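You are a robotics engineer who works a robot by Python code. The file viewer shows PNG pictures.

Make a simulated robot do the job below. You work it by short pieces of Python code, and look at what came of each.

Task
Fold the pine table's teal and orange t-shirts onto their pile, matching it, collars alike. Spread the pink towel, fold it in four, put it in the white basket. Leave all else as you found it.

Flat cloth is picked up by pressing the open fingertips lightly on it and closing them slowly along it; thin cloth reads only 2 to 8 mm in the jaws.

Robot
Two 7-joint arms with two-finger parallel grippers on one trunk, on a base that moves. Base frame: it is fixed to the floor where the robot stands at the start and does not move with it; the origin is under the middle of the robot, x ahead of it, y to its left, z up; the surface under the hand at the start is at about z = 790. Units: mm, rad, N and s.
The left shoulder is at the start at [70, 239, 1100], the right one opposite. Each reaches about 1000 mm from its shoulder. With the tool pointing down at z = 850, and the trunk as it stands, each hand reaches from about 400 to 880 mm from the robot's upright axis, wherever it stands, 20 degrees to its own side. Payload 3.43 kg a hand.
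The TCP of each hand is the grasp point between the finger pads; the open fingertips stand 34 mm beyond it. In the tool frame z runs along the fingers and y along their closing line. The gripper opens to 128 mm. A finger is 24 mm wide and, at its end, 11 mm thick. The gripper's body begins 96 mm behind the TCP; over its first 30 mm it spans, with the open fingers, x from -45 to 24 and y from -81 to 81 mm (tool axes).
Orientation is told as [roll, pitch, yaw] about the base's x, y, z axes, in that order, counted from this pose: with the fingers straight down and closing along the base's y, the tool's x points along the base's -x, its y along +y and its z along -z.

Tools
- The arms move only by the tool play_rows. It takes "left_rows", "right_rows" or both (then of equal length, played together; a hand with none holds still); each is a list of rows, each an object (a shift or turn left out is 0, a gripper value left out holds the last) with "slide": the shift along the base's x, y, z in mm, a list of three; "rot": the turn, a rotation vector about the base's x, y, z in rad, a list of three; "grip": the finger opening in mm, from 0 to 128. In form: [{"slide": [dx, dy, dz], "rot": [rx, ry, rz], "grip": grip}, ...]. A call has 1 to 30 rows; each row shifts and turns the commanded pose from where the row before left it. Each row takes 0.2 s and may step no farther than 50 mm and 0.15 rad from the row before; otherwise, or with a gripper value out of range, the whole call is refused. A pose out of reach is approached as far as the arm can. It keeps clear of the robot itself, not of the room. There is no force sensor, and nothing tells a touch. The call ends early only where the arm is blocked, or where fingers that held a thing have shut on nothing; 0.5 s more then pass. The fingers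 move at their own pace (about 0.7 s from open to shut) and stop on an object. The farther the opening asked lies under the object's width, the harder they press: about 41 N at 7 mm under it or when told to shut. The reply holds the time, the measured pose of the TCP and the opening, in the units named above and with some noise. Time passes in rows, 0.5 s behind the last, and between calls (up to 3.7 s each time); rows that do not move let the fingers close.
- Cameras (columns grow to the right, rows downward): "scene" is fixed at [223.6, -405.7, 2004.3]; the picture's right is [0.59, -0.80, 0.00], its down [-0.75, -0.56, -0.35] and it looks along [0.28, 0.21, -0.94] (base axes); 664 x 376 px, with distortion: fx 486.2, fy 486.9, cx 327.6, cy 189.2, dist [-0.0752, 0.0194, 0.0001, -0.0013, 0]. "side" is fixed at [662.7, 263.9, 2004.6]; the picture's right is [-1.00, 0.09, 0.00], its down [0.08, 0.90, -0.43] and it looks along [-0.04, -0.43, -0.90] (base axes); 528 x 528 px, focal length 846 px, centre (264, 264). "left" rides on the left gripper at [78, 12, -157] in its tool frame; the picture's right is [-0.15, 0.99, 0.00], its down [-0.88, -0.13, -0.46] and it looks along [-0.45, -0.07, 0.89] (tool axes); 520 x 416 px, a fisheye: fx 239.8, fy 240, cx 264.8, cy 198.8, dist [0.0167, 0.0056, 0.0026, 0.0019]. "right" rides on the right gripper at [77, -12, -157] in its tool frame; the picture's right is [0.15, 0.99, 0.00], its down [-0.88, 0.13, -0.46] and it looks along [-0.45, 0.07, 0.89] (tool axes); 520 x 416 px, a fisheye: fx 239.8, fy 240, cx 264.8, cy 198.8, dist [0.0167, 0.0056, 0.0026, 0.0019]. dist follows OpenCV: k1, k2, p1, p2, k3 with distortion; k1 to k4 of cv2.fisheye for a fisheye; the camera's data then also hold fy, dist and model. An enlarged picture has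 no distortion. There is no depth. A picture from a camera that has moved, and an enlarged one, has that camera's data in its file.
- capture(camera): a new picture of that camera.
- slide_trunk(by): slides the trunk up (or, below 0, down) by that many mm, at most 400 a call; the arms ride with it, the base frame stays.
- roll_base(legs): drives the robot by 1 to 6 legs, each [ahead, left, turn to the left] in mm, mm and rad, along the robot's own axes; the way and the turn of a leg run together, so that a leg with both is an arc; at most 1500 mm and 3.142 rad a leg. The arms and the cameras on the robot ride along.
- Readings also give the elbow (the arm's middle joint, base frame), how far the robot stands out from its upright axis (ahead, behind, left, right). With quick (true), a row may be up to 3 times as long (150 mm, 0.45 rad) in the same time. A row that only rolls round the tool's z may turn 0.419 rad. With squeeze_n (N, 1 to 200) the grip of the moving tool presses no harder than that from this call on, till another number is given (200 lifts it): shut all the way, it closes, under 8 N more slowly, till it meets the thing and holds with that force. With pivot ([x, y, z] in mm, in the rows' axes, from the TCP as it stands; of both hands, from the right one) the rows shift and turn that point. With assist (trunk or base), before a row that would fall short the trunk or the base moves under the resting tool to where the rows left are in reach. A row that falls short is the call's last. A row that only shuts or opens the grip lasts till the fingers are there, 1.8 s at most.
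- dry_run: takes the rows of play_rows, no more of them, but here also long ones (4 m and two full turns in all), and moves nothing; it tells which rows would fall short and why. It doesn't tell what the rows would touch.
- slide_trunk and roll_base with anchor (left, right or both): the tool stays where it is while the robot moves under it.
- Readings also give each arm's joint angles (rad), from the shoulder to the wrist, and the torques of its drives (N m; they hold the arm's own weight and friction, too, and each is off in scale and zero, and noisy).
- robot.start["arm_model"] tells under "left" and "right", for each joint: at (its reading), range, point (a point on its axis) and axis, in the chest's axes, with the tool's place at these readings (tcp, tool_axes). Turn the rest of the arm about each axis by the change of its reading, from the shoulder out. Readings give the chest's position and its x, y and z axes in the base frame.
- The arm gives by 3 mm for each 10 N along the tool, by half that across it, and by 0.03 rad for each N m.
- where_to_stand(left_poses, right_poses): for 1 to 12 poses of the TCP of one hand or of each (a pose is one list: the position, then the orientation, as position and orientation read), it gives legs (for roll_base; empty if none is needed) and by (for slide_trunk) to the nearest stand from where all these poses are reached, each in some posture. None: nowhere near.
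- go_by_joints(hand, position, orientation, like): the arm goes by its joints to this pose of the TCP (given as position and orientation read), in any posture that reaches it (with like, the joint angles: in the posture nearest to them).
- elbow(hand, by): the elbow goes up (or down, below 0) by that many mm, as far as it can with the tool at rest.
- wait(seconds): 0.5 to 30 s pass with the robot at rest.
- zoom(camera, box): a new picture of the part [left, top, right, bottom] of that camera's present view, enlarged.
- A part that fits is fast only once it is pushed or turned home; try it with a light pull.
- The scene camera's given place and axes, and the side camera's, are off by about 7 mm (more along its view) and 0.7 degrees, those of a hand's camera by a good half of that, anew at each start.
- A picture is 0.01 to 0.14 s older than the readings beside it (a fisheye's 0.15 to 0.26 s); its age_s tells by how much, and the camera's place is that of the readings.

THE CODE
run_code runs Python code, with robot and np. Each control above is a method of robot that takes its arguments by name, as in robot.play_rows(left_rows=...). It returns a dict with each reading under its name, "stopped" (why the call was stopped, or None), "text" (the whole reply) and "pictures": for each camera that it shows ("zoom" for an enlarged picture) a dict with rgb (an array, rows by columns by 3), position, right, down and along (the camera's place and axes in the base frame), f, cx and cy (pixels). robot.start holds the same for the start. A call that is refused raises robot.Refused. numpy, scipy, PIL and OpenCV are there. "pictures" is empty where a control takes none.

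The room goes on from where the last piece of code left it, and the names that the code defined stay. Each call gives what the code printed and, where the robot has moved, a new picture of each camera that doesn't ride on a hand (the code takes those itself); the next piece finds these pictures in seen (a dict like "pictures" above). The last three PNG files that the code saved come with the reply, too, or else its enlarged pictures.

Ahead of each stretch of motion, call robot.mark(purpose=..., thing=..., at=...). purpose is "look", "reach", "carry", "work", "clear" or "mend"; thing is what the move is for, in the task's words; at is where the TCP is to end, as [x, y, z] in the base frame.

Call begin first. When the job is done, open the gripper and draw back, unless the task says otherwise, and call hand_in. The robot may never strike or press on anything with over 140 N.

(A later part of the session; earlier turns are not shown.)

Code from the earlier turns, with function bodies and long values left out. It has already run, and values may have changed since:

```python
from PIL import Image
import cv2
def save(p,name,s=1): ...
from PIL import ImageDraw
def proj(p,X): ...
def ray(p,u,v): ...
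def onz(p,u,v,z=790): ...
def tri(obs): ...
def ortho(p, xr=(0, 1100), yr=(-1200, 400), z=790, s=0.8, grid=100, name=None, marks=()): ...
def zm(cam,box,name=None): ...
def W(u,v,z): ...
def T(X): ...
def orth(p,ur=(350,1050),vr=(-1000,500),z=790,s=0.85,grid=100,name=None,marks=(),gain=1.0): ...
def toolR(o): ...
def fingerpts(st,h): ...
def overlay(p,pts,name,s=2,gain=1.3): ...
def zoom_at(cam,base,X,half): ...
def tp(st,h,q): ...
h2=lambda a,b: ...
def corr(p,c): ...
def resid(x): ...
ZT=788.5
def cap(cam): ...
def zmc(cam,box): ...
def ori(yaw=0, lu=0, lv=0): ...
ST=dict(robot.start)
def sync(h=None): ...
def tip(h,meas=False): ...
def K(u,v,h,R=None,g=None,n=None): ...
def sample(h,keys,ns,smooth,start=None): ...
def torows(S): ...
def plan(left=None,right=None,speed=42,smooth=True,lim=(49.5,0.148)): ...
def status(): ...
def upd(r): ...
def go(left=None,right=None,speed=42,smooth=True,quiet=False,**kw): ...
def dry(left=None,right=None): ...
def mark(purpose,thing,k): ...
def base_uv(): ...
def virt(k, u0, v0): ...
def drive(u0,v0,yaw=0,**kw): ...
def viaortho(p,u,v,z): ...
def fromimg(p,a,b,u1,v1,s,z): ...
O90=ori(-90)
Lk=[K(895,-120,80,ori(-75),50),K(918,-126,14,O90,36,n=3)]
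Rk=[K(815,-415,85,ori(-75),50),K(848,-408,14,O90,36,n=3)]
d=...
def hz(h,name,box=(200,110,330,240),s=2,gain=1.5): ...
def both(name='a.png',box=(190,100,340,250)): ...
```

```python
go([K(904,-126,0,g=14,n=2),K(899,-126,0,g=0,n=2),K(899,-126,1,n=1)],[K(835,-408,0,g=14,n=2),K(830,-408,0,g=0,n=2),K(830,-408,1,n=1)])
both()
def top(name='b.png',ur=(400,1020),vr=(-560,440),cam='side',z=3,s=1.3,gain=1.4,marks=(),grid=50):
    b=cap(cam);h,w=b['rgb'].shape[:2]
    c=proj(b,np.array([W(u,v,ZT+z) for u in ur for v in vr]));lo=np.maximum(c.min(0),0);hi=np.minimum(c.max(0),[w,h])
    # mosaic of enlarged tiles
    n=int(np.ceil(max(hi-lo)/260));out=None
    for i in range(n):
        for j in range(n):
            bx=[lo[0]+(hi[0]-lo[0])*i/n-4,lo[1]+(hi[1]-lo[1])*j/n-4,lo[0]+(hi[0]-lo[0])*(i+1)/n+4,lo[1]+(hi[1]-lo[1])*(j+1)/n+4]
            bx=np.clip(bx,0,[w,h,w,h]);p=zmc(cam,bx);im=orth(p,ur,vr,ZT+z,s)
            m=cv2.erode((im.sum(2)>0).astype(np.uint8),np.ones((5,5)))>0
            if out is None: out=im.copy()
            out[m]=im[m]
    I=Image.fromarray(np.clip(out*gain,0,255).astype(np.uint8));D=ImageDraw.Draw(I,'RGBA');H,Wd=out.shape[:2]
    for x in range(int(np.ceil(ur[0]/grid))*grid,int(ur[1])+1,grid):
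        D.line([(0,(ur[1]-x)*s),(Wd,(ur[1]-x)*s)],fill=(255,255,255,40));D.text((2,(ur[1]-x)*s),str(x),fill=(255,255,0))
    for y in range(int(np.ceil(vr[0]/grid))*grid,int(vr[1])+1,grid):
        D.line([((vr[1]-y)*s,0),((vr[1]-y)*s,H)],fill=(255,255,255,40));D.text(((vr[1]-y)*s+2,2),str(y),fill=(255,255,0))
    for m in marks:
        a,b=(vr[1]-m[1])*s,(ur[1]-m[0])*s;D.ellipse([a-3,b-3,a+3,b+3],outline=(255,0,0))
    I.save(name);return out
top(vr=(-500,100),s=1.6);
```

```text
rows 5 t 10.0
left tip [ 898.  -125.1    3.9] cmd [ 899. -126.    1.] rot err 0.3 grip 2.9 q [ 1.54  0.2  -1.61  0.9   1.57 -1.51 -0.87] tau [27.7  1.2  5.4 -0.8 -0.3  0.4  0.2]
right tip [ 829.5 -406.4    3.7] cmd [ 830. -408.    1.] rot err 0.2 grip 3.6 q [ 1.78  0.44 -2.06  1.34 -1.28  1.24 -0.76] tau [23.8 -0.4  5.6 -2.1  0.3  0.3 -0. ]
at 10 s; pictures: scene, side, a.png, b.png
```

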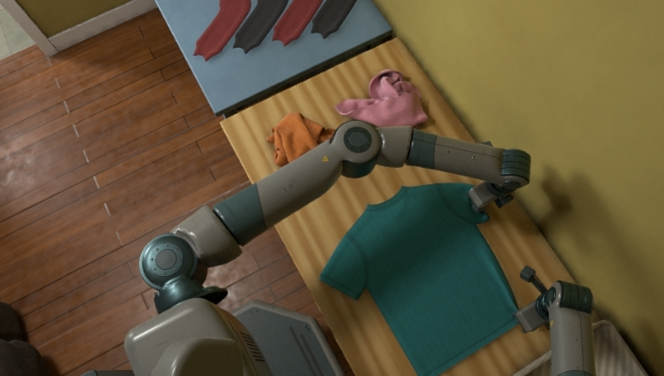

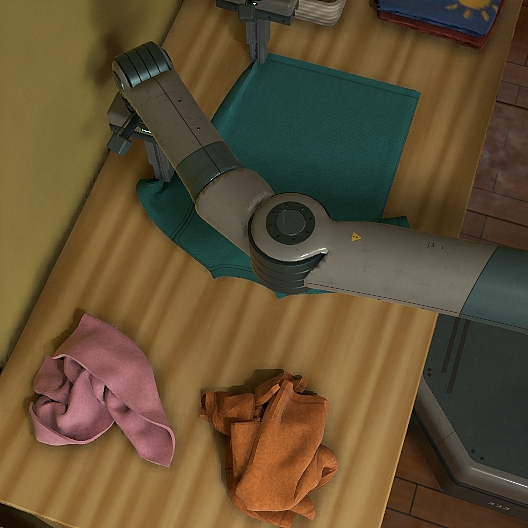

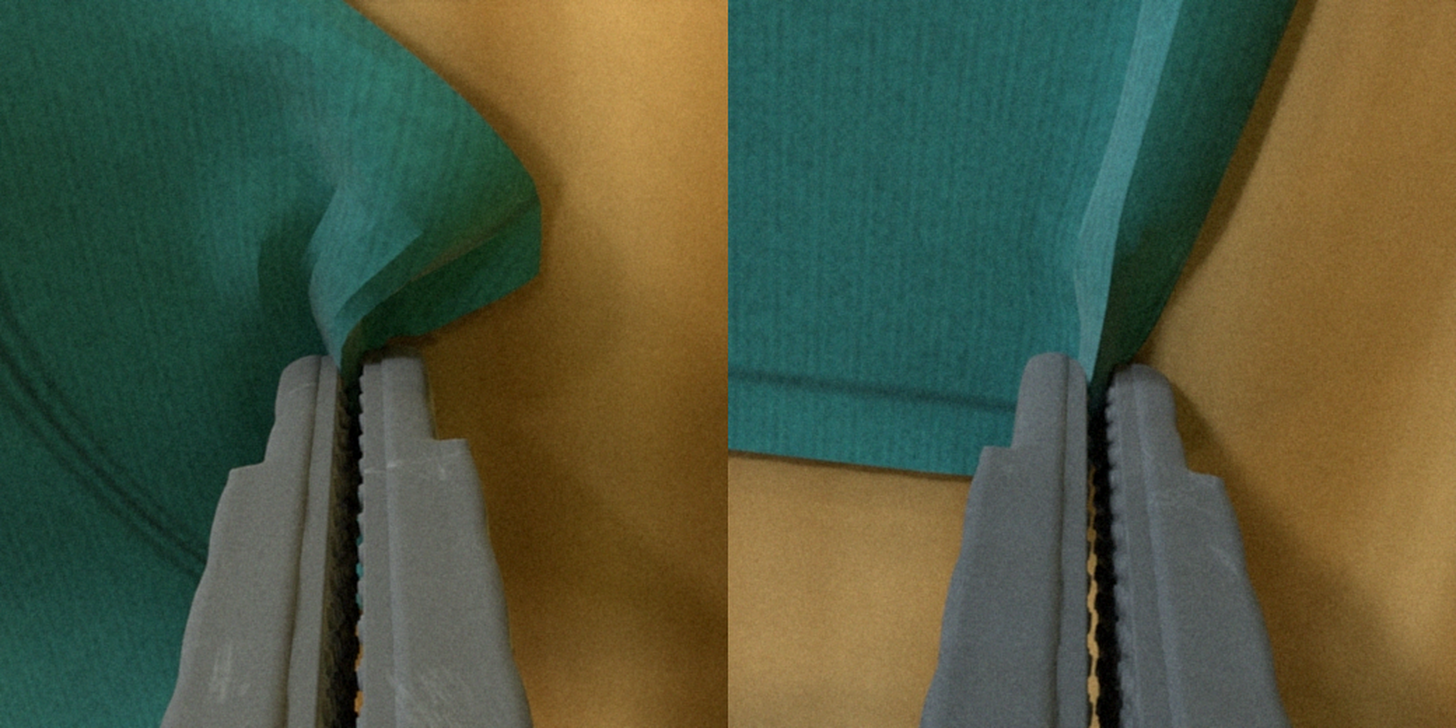

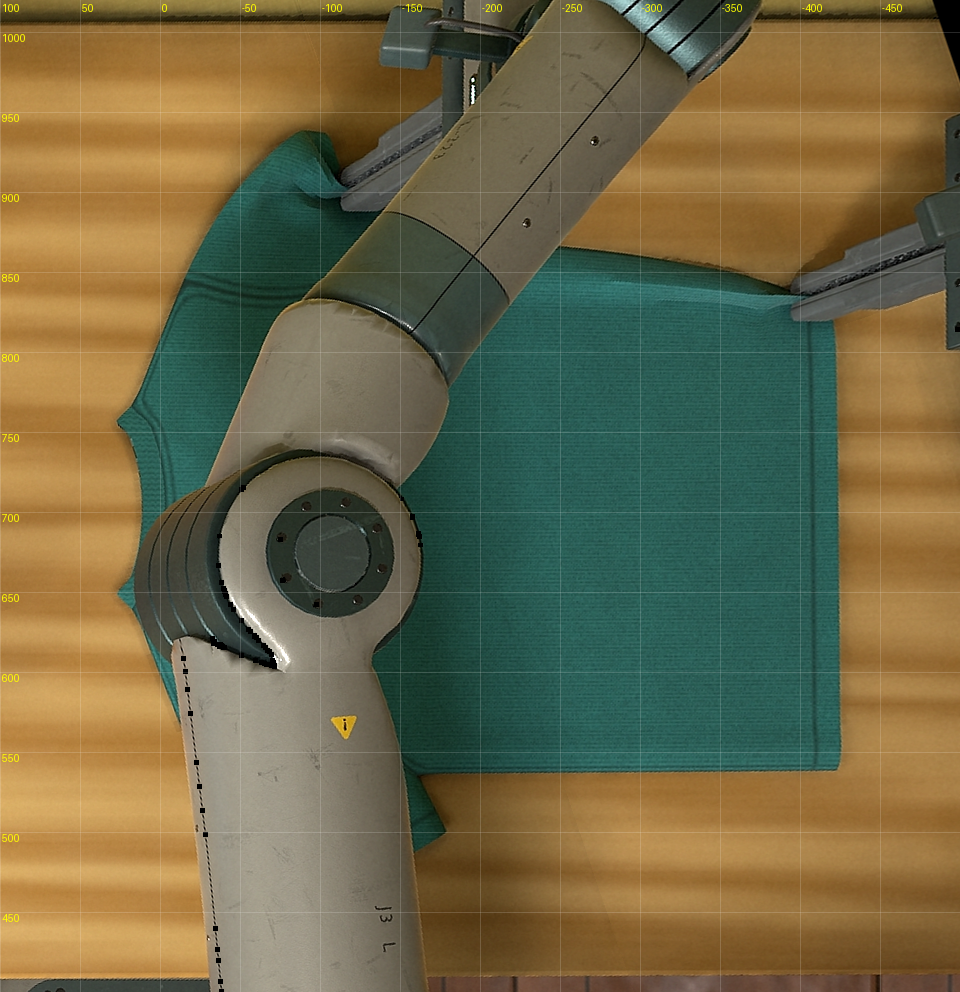

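```python
mark('work','teal t-shirt',(692,-126,18))
go([K(880,-126,48,ori(-90,-6),n=3),K(800,-126,92,ori(-90,-25),n=4),K(725,-126,62,ori(-90,-42),n=3),K(692,-126,20,ori(-90,-50),n=3)],
   [K(826,-407,24,ori(-90,-6)),K(798,-407,42,ori(-90,-25)),K(770,-407,32,ori(-90,-42)),K(758,-407,17,ori(-90,-50))])
save(cap('left'),'a.png',2);save(cap('right'),'c.png',2)
top(vr=(-500,100),s=1.6);
```

```text
rows 13 t 14.0
left tip [ 690.7 -124.8   20.7] cmd [ 692. -126.   20.] rot err 0.1 grip 2.9 q [ 1.5   0.48 -1.91  2.41  0.45 -1.74  0.42] tau [20.9  2.   7.1  0.8 -1.5  0.3  0.2]
right tip [ 756.5 -405.9   17.6] cmd [ 758. -407.   17.] rot err 0.3 grip 3.6 q [ 1.73  0.67 -2.16  2.3  -2.72  1.34  0.39] tau [20.5 -1.2  7.   0.3 -0.8  0.3 -0. ]
at 14 s; pictures: scene, side, a.png, c.png, b.png
```

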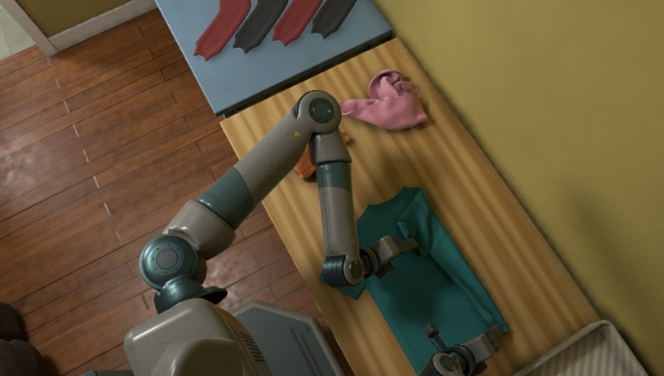

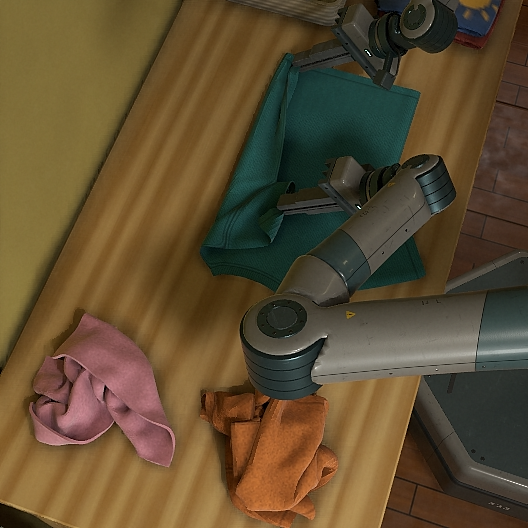

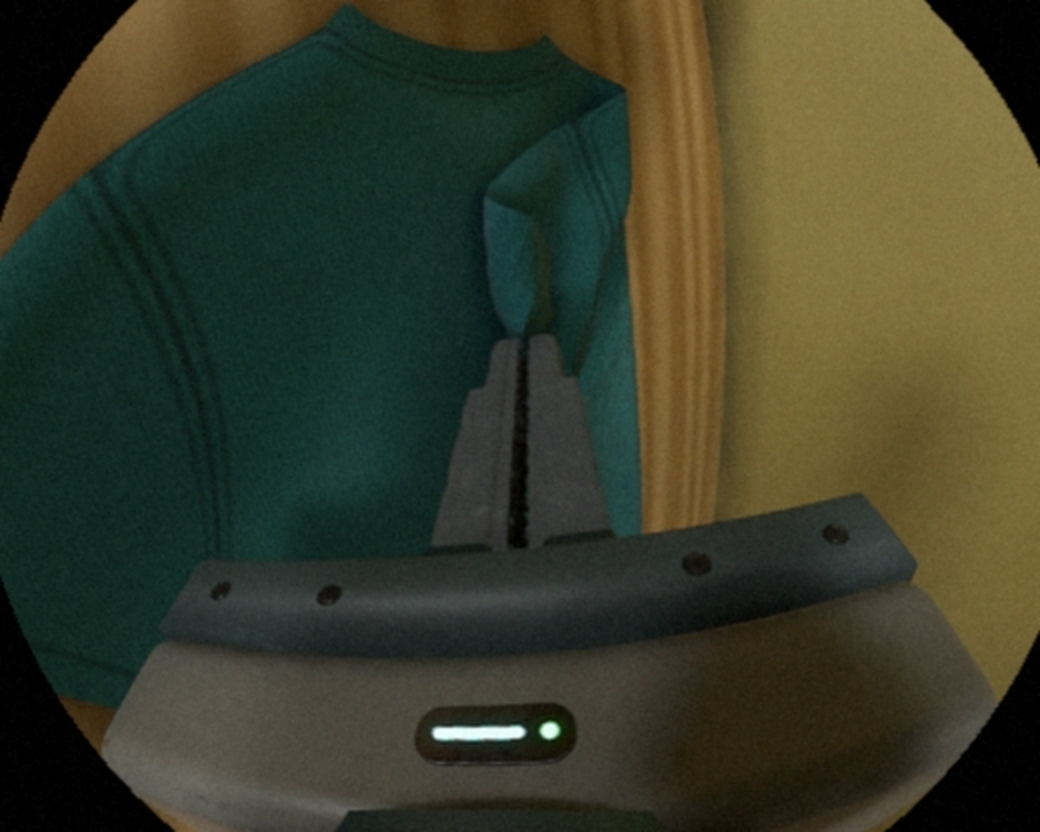

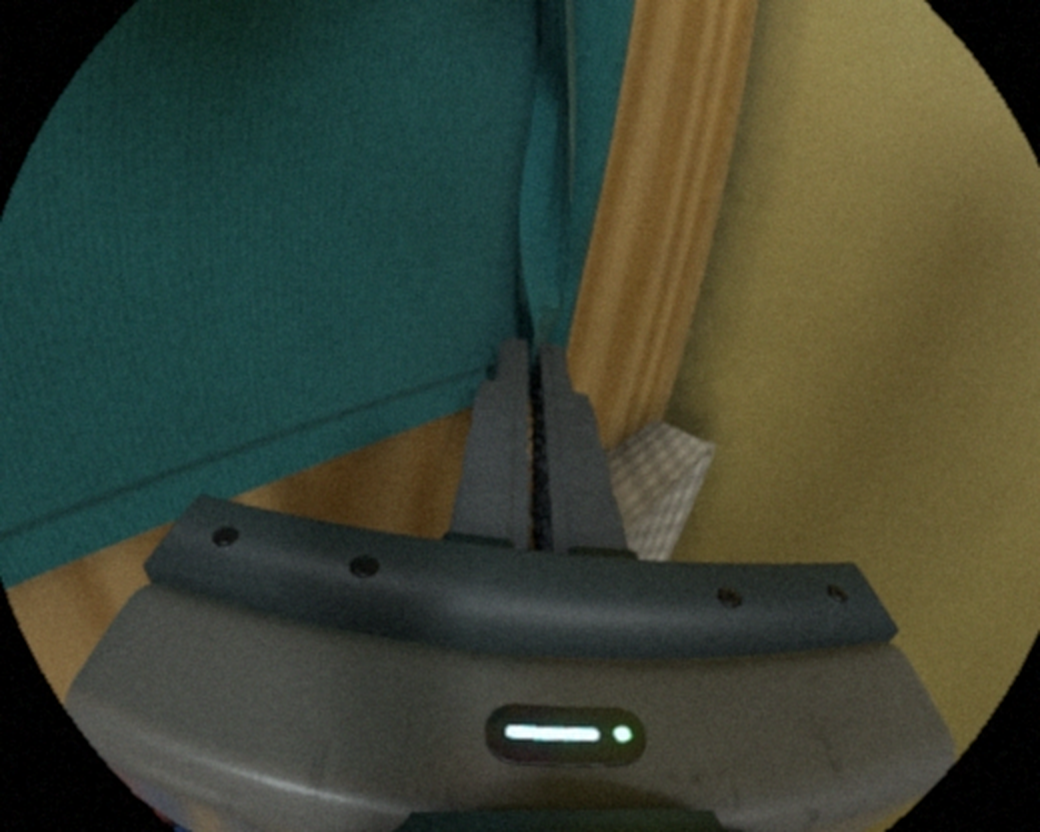

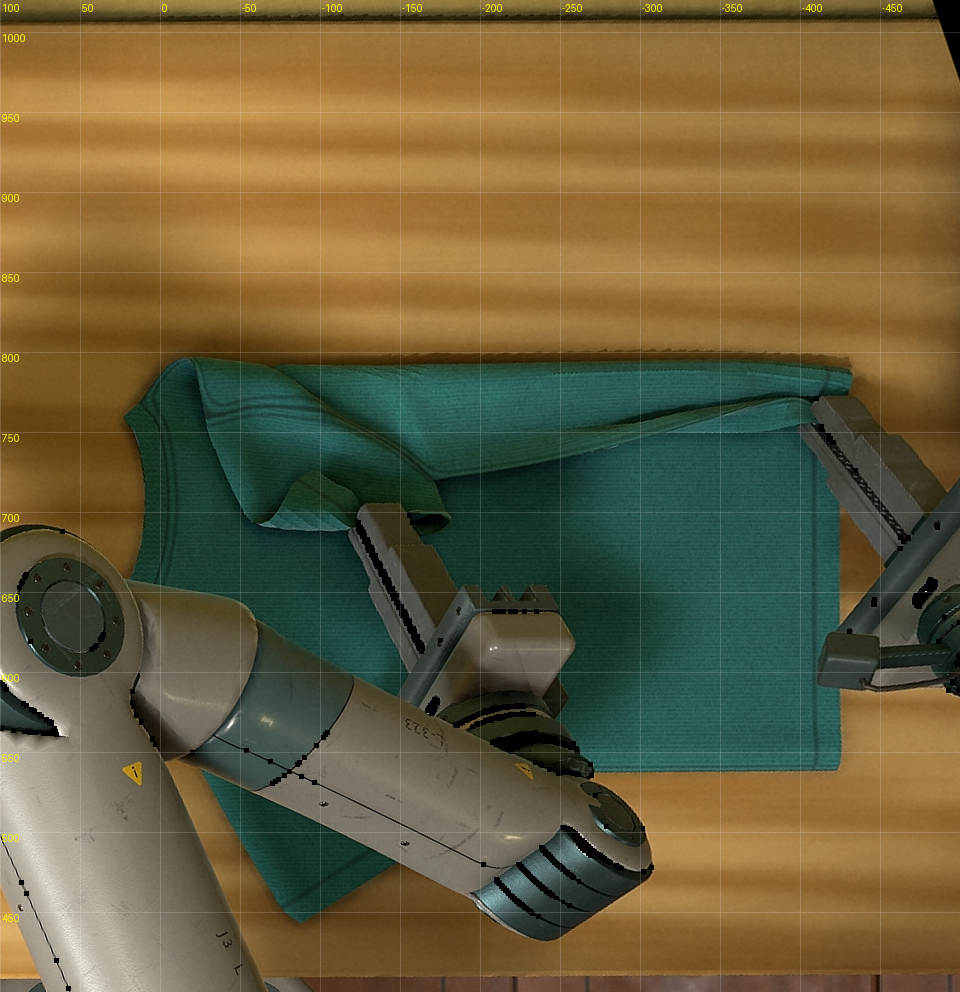

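```python
mark('clear','teal t-shirt',(676,-126,21))
go([K(678,-126,21,ori(-90,-38),28,n=3)],[K(744,-407,20,ori(-90,-38),28,n=3)])
both(box=(160,70,370,280))
top(vr=(-500,100),ur=(550,900),s=2);
```

```text
rows 3 t 15.2
left tip [ 677.2 -124.6   21.4] cmd [ 678. -126.   21.] rot err 0.1 grip 28.1 q [ 1.55  0.52 -1.81  2.38  0.74 -1.64  0.34] tau [21.1  0.3  7.9 -0.4 -1.1  0.5  0.2]
right tip [ 742.4 -406.2   20.6] cmd [ 744. -407.   20.] rot err 0.2 grip 28.1 q [ 1.83  0.67 -2.14  2.25 -2.4   1.21  0.26] tau [20.5 -2.5  7.2 -1.  -0.4  0.1 -0.1]
at 15 s; pictures: scene, side, a.png, b.png
```

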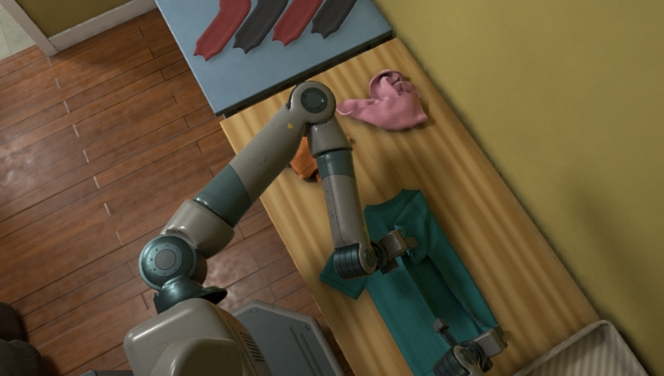

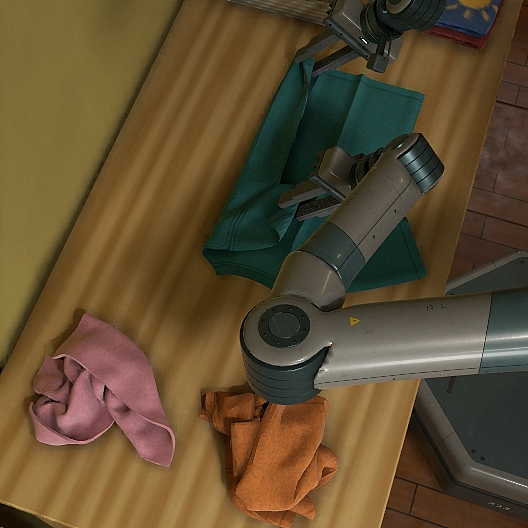

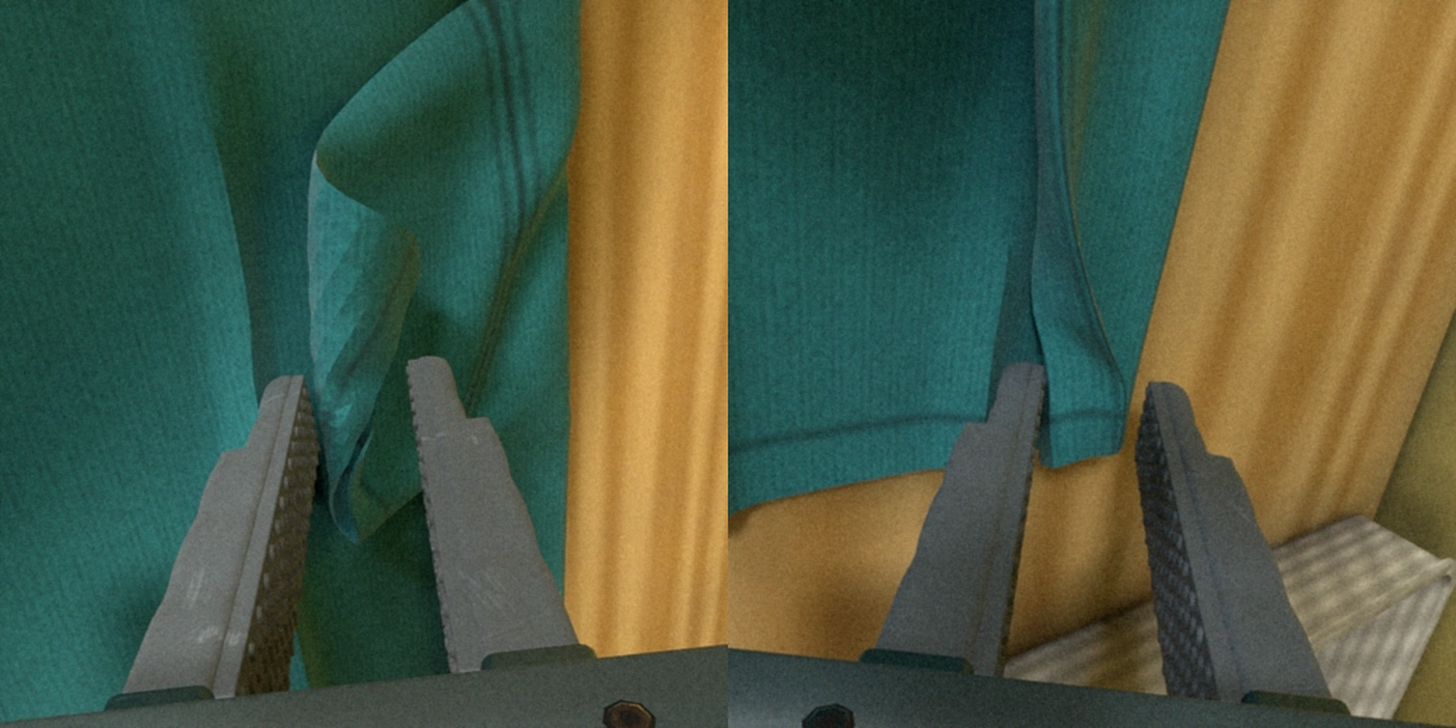

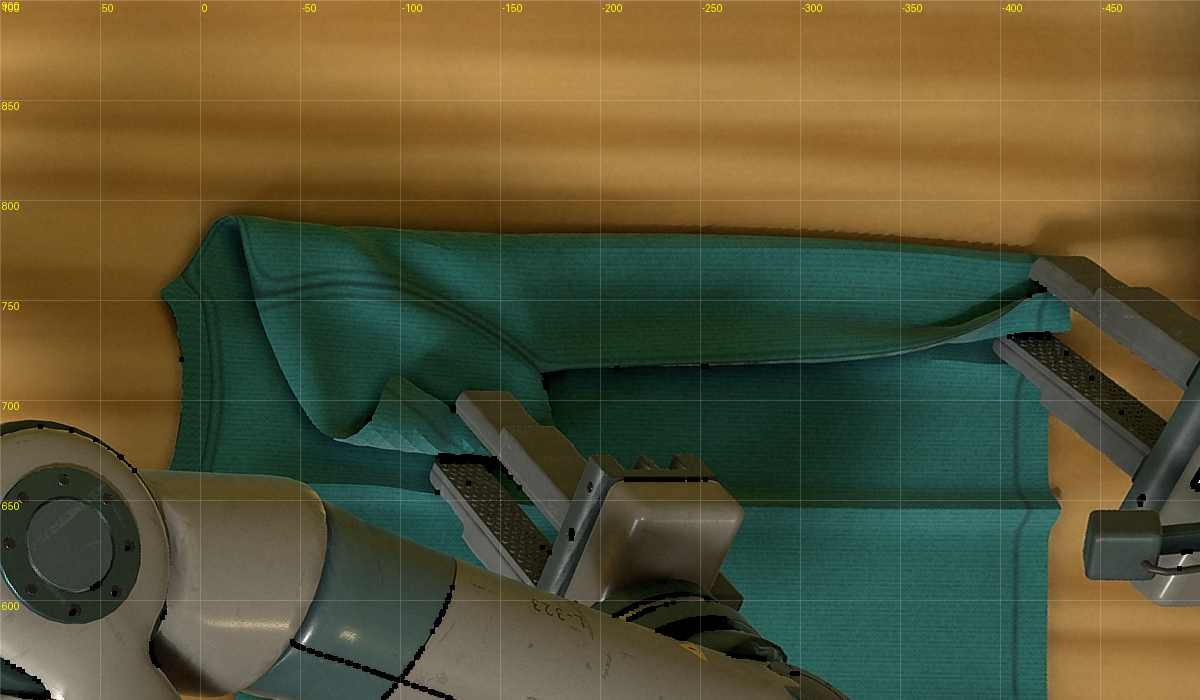

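```python
mark('work','teal t-shirt',(610,-126,24))
go([K(668,-124,27,ori(-90,-12),36,n=4),K(640,-118,23,O90,36,n=3),K(600,-112,24,n=3)],[K(736,-407,26,ori(-90,-12),36,n=4),K(712,-407,21,O90,36,n=3),K(680,-407,22,n=3)])
save(cap('left'),'a.png',2);save(cap('right'),'c.png',2)
top(vr=(-500,100),ur=(400,900),s=2);
```

```text
rows 10 t 17.9
left tip [ 599.5 -110.5   24.2] cmd [ 600. -112.   24.] rot err 0.2 grip 36.0 q [ 1.61  0.58 -1.66  2.15  1.56 -1.49  0.01] tau [21.4  1.6  8.1 -1.5 -0.5  0.6  0.2]
right tip [ 678.5 -405.8   22.7] cmd [ 680. -407.   22.] rot err 0.2 grip 36.4 q [ 1.92  0.62 -2.1   1.94 -1.41  1.17 -0.36] tau [21.6 -2.6  7.8 -2.7  0.1  0.  -0.1]
at 18 s; pictures: scene, side, a.png, c.png, b.png
```

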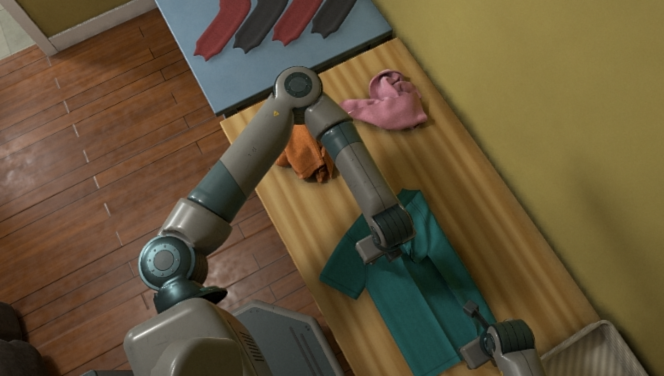

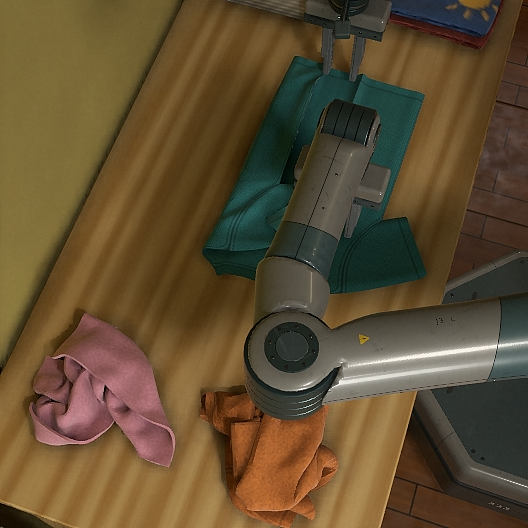

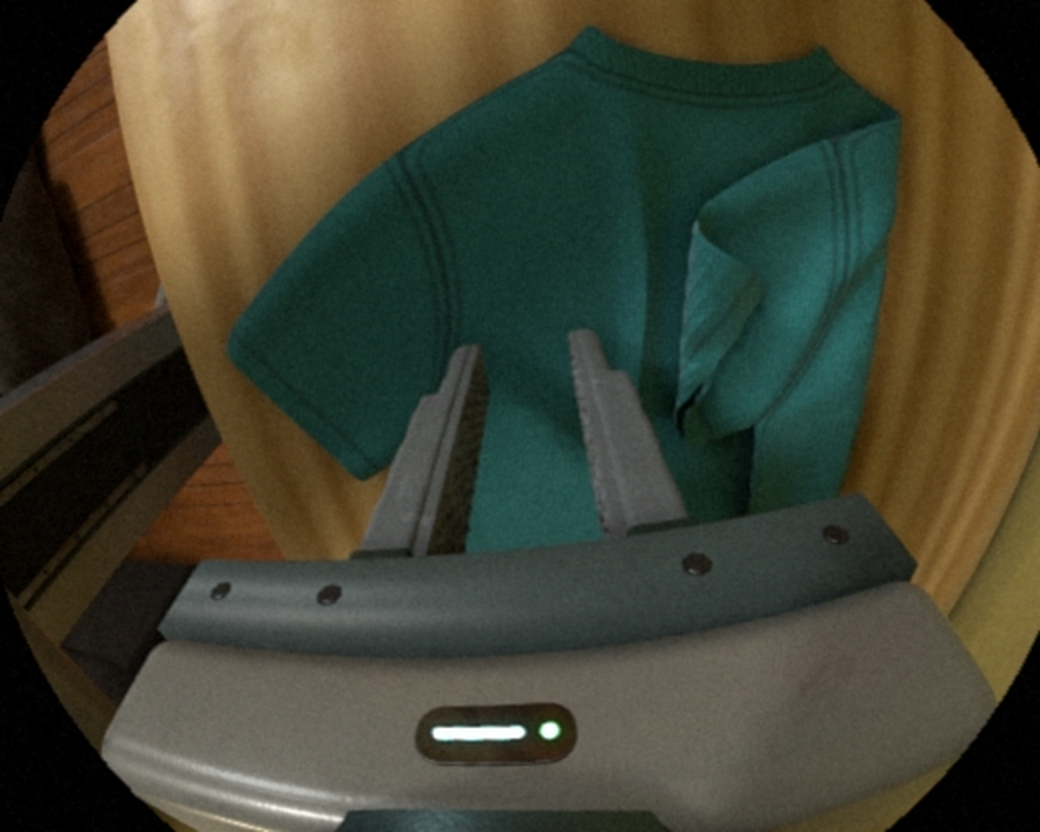

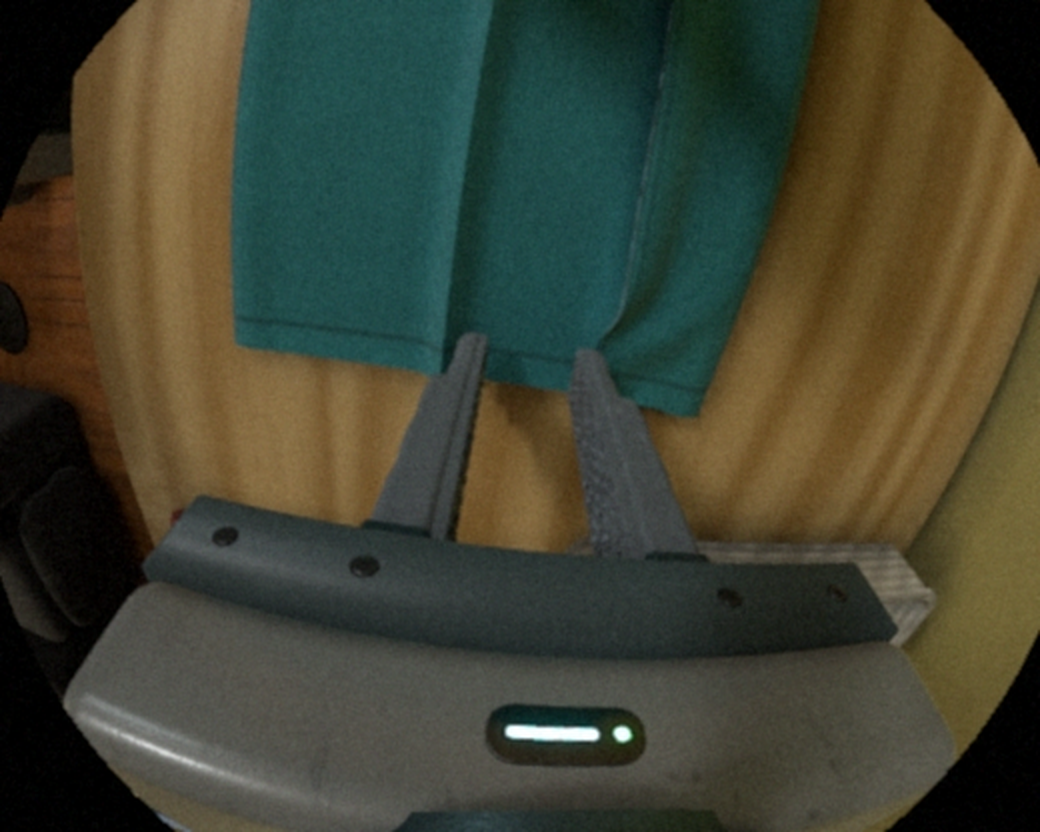

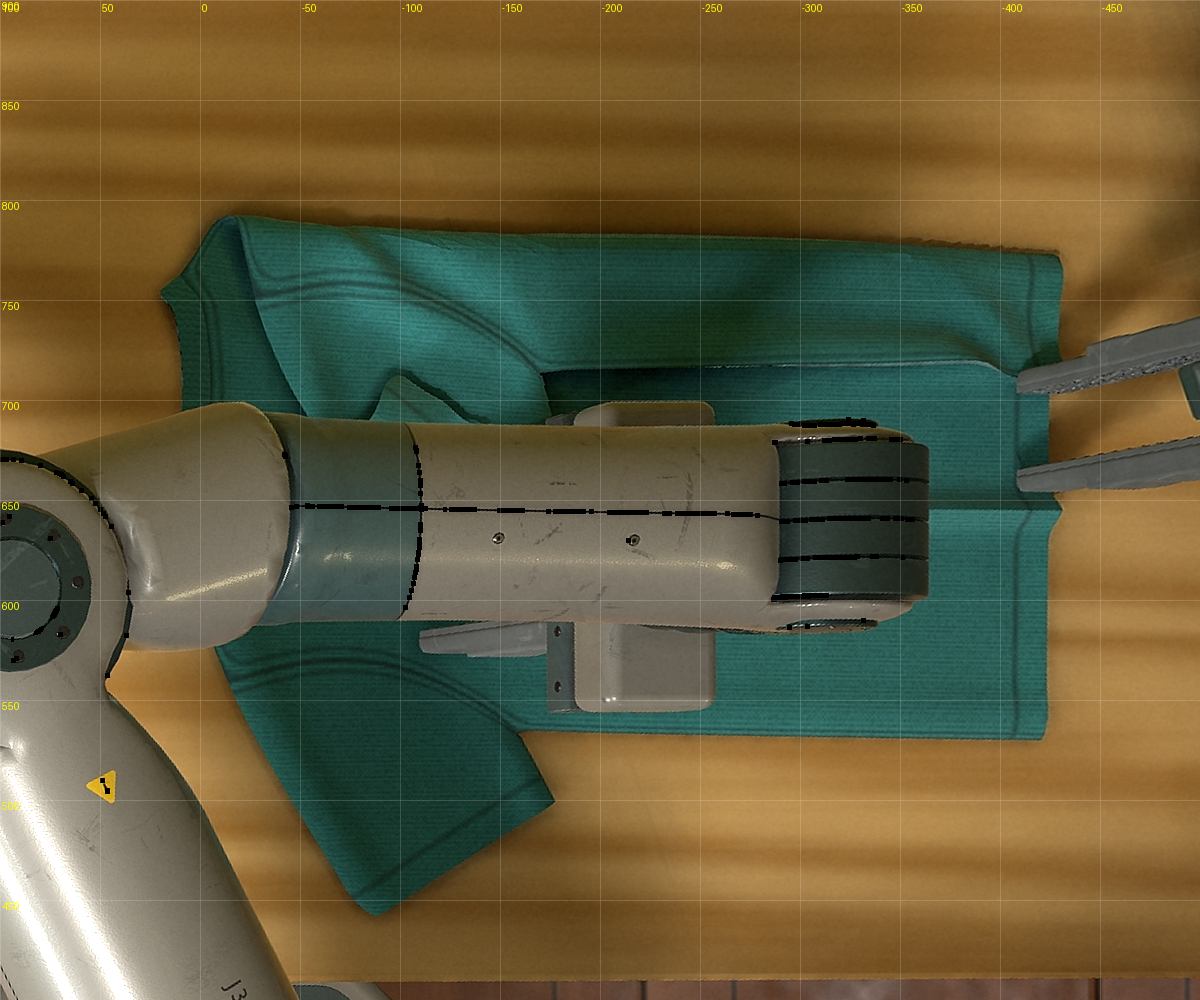

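```python
pl,_=hz('left','a.png',(280,50,460,260))
pr,_=hz('right','c.png',(180,0,420,240))
ps=zmc('scene',[350,170,520,376]);save(ps,'b.png',2)
```

```text
at 18 s; pictures: a.png, c.png, b.png
```

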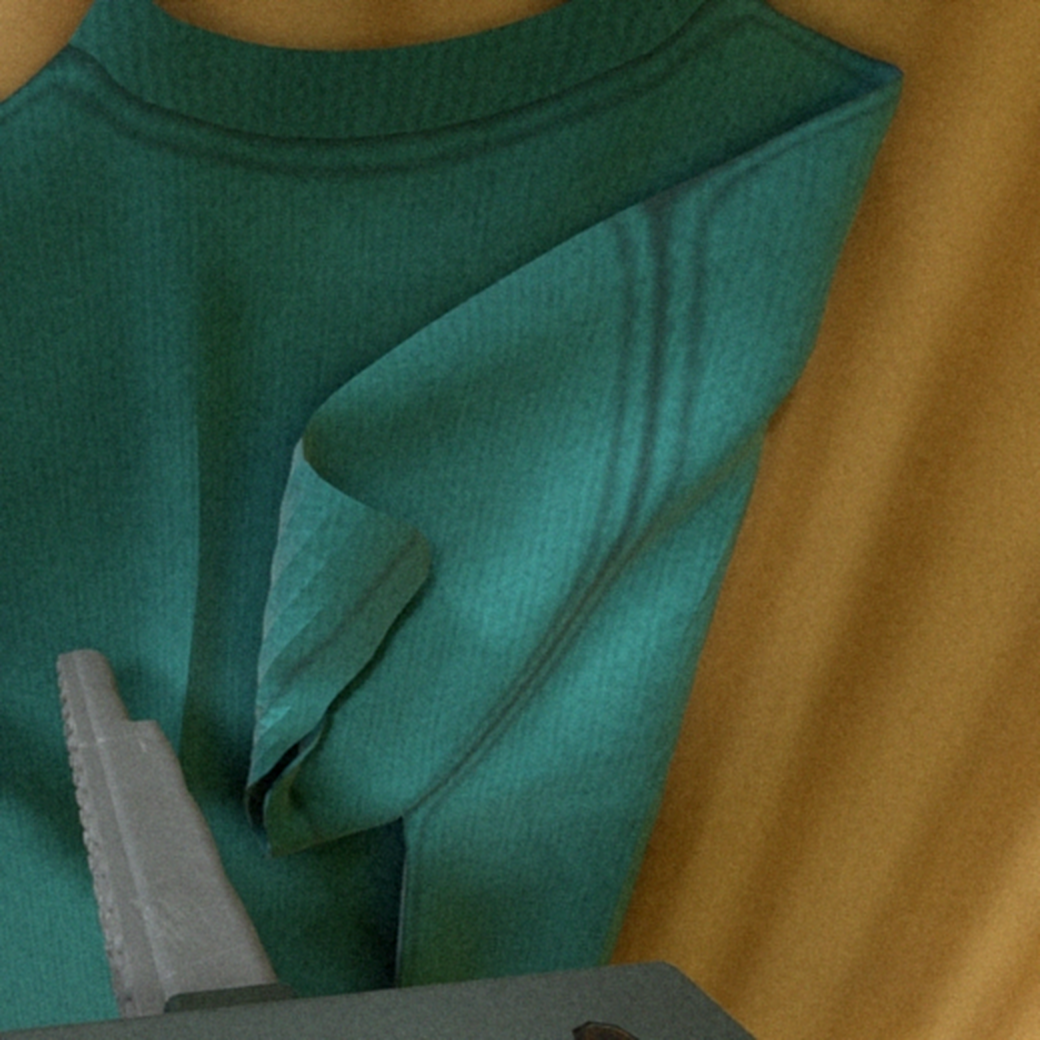

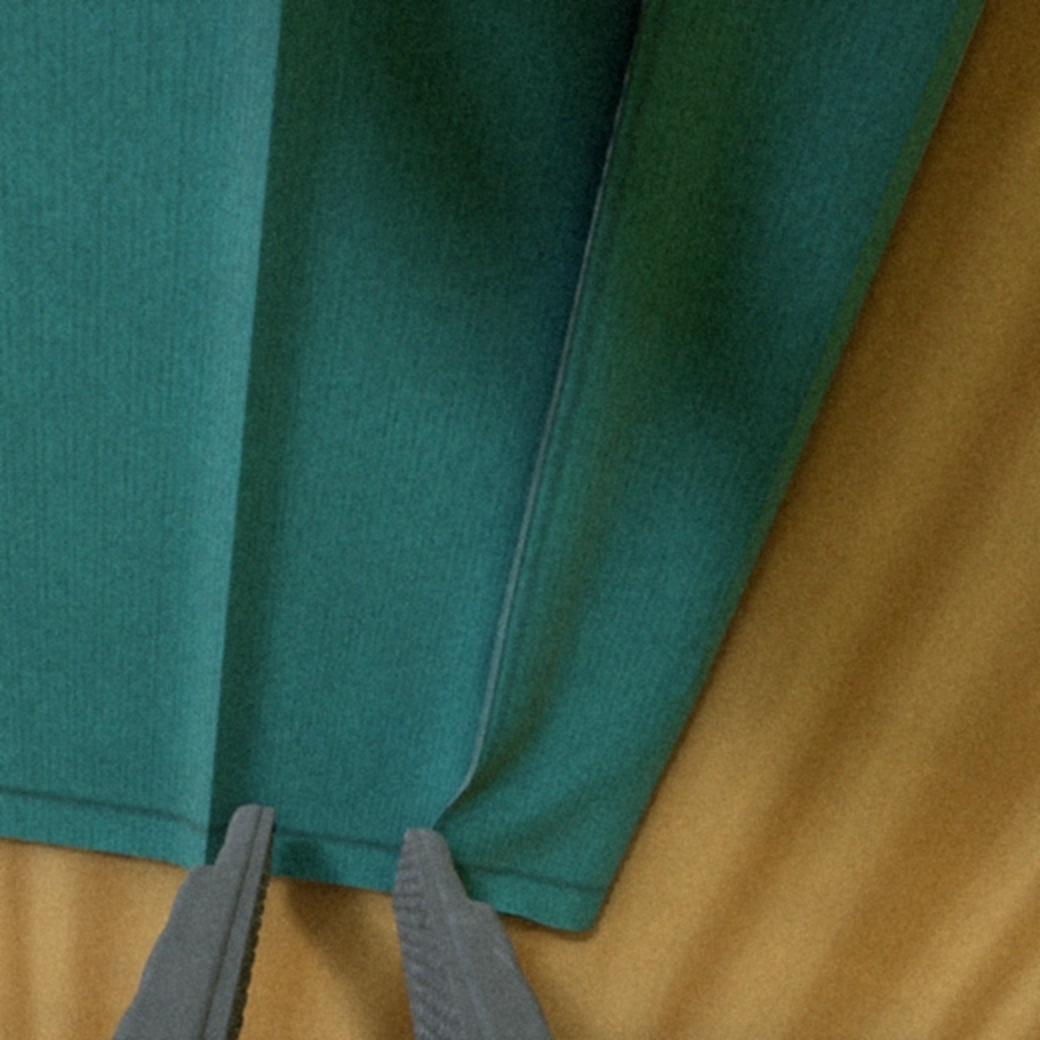

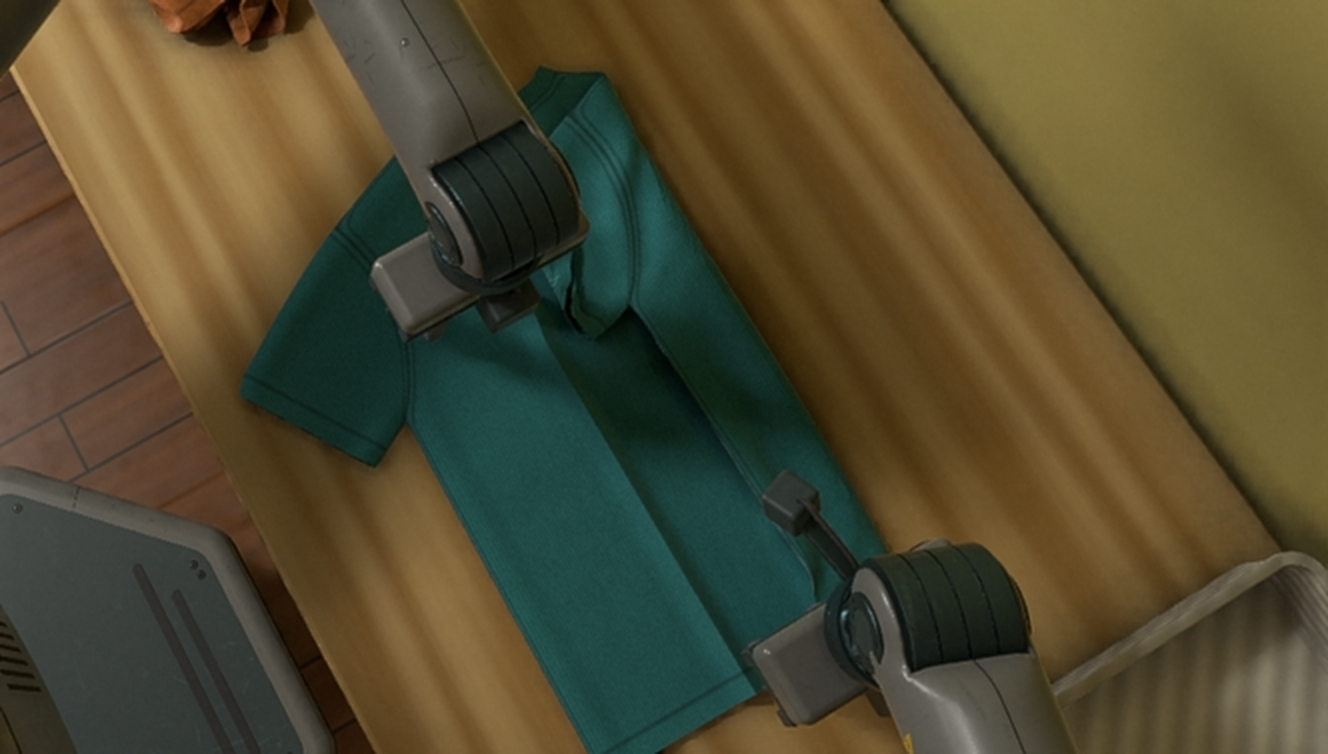

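```python
sd=cap('side')
def P2(p,a,b,s=2): return (p,a/s-.5,b/s-.5)
def so(a,b,u1=900,v1=100,s=2,z=3,cam=None): return fromimg(cam or sd,a,b,u1,v1,s,ZT+z)
def show(nm,*obs):
    X,e=tri(list(obs));q=T(X)-[0,0,ZT];print(nm,np.round(q,1),e);return q
show('tab',P2(pl,428,552),so(399,376))
show('armpit',P2(pl,403,820),so(541,373),P2(ps,630,307))
show('cuff low',P2(pl,270,855),P2(ps,592,337))
show('shoulder',P2(pl,900,70),so(233,216),P2(ps,604,73))
show('hemfold',P2(pr,590,930),so(1060,257))
show('ridge',P2(pr,206,865),so(1062,510))
show('collar',so(161,293),P2(ps,541,66))
for n,q in dict(hemN=(1045,740),apN=(520,732),sl1=(375,916),sl2=(555,801)).items(): print(n,900-q[1]/2,100-q[0]/2)
```

```text
tab [709.3 -93.1  11.2] [array([3.1, 3.7]), array([0.3, 1.4])]
armpit [ 710.9 -166.9    9.7] [array([ 3.5, -1.5]), array([0.8, 0.1]), array([0. , 0.5])]
cuff low [ 673.  -171.9   13.8] [array([ 4.1, -0.1]), array([-1.3,  0.8])]
shoulder [788.9 -11.1  11.6] [array([ 7.8, -2. ]), array([0.2, 1.1]), array([0.2, 1. ])]
hemfold [ 770.8 -429.5    1.6] [array([1.3, 1.9]), array([0.3, 0.8])]
ridge [ 642.3 -411.7   27.5] [array([-0.5,  0.3]), array([-0.2,  0.1])]
collar [753.9  19.7   3.7] [array([-0.3, -0.1]), array([-0.3,  0. ])]
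hemN 530.0 -422.5
apN 534.0 -160.0
sl1 442.0 -87.5
sl2 499.5 -177.5
at 18 s; pictures: none, as the robot has not moved
```

```python
for dz in (0,-80,-140):
  for ln in (30,45):
    Lk=[K(463,-100,14+dz,O90),K(463,-100,0+dz),K(500,-100,50+dz,ori(-90,5)),K(600,-100,110+dz,ori(-90,ln/2)),K(715,-100,28+dz,ori(-90,ln))]
    Rk=[K(546,-406,14+dz,O90),K(546,-406,0+dz),K(555,-406,25+dz,ori(-90,5)),K(590,-406,45+dz,ori(-90,ln/2)),K(635,-406,22+dz,ori(-90,ln))]
    print(dz,ln);dry(Lk,Rk)
print(ST['chest position'],ST['left_elbow'],ST['right_elbow'])
```

```text
0 30
left hand would fall short: row 1, 2 (row 1: joint 4 at its end (1 is at the shoulder); short by 13.0 mm and 0.0 rad; another posture of the arm reaches the last pose; with assist the robot looks for a place from which the rows are in reach)
0 45
left hand would fall short: row 1, 2 (row 1: joint 4 at its end (1 is at the shoulder); short by 13.0 mm and 0.0 rad; another posture of the arm reaches the last pose; with assist the robot looks for a place from which the rows are in reach)
-80 30
every row is in reach
-80 45
every row is in reach
-140 30
every row is in reach
-140 45
every row is in reach
[21.2, -250.4, 1099.9] [607.9, -27.0, 1112.0] [204.0, -845.0, 1210.0]
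at 18 s; pictures: scene, side
```

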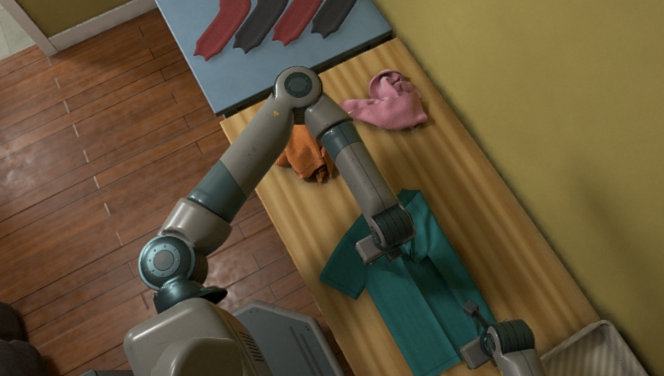

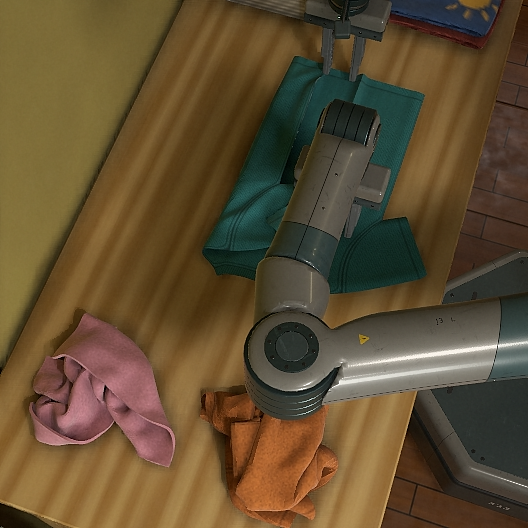

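```python
def trunk(by,**kw):
    r=upd(robot.slide_trunk(by=by,**kw));sync();print('trunk',r['stopped'],ST['chest position']);return r
_plan=plan
def plan(left=None,right=None,speed=42,smooth=True,lim=(49.5,0.148)):
    # the fingers answer about one row sooner than the arm: delay them by a row
    SS=_plan(left,right,speed,smooth,lim)
    if any(abs(S[-1][2]-S[-2][2])>1e-6 for S in SS.values()):
        for S in SS.values(): S.append(list(S[-1]))
    for S in SS.values():
        g=[s[2] for s in S]
        for i in range(1,len(S)): S[i][2]=g[i-1]
    return SS
mark('reach','teal t-shirt',(461,-100,0))
trunk(80)
go([K(472,-100,35,O90),K(461,-100,6,n=2),K(461,-100,0,n=1)],[K(556,-406,35,O90),K(546,-406,6,n=2),K(546,-406,0,n=1)])
both()
```

```text
trunk None [21.5, -250.6, 1180.6]
rows 8 t 21.7
left tip [ 461.1 -100.2    3.7] cmd [ 461. -100.    0.] rot err 0.1 grip 36.0 q [ 1.38  0.56 -1.82  2.5   1.19 -1.49  0.4 ] tau [16.3  2.   4.9  0.7 -0.5  0.8  0.3]
right tip [ 546.1 -406.4    3.7] cmd [ 546. -406.    0.] rot err 0.2 grip 36.4 q [ 1.73  0.67 -2.17  2.31 -1.83  1.12  0.08] tau [16.5 -2.1  5.3  0.4  0.2 -0.3 -0. ]
at 22 s; pictures: scene, side, a.png
```

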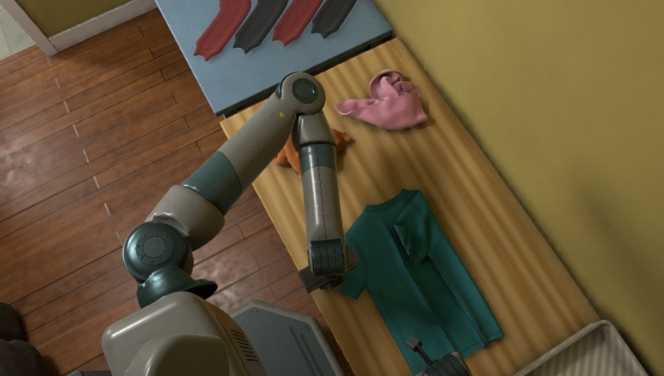

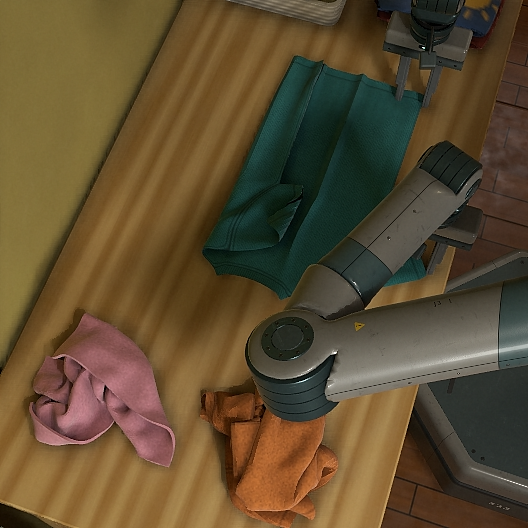

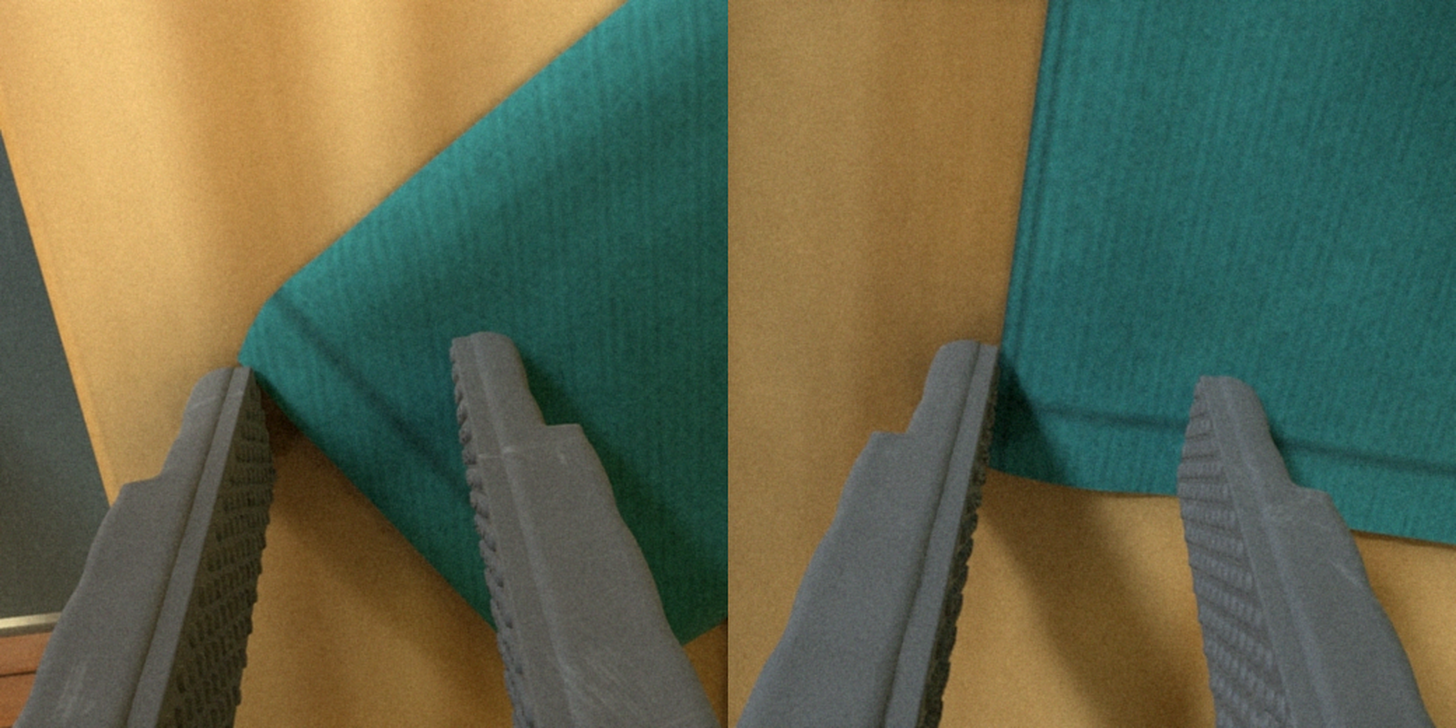

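```python
go([K(468,-100,0,g=14,n=4),K(472,-100,0,g=0,n=2)],[K(546,-406,0,g=14,n=4),K(546,-406,0,g=0,n=2)],smooth=False)
both()
top(vr=(-500,100),ur=(400,900),s=2);
```

```text
rows 7 t 28.3
left tip [471.2 -99.9   3.7] cmd [ 472. -100.    0.] rot err 0.2 grip 2.9 q [ 1.39  0.57 -1.82  2.47  1.2  -1.48  0.37] tau [16.8  2.1  5.5  0.6 -0.8  0.8  0.2]
right tip [ 546.5 -405.9    3.6] cmd [ 546. -406.    0.] rot err 0.6 grip 6.5 q [ 1.73  0.67 -2.17  2.31 -1.84  1.13  0.1 ] tau [16.2 -1.6  4.3  0.9  0.4 -0.2 -0. ]
at 28 s; pictures: scene, side, a.png, b.png
```

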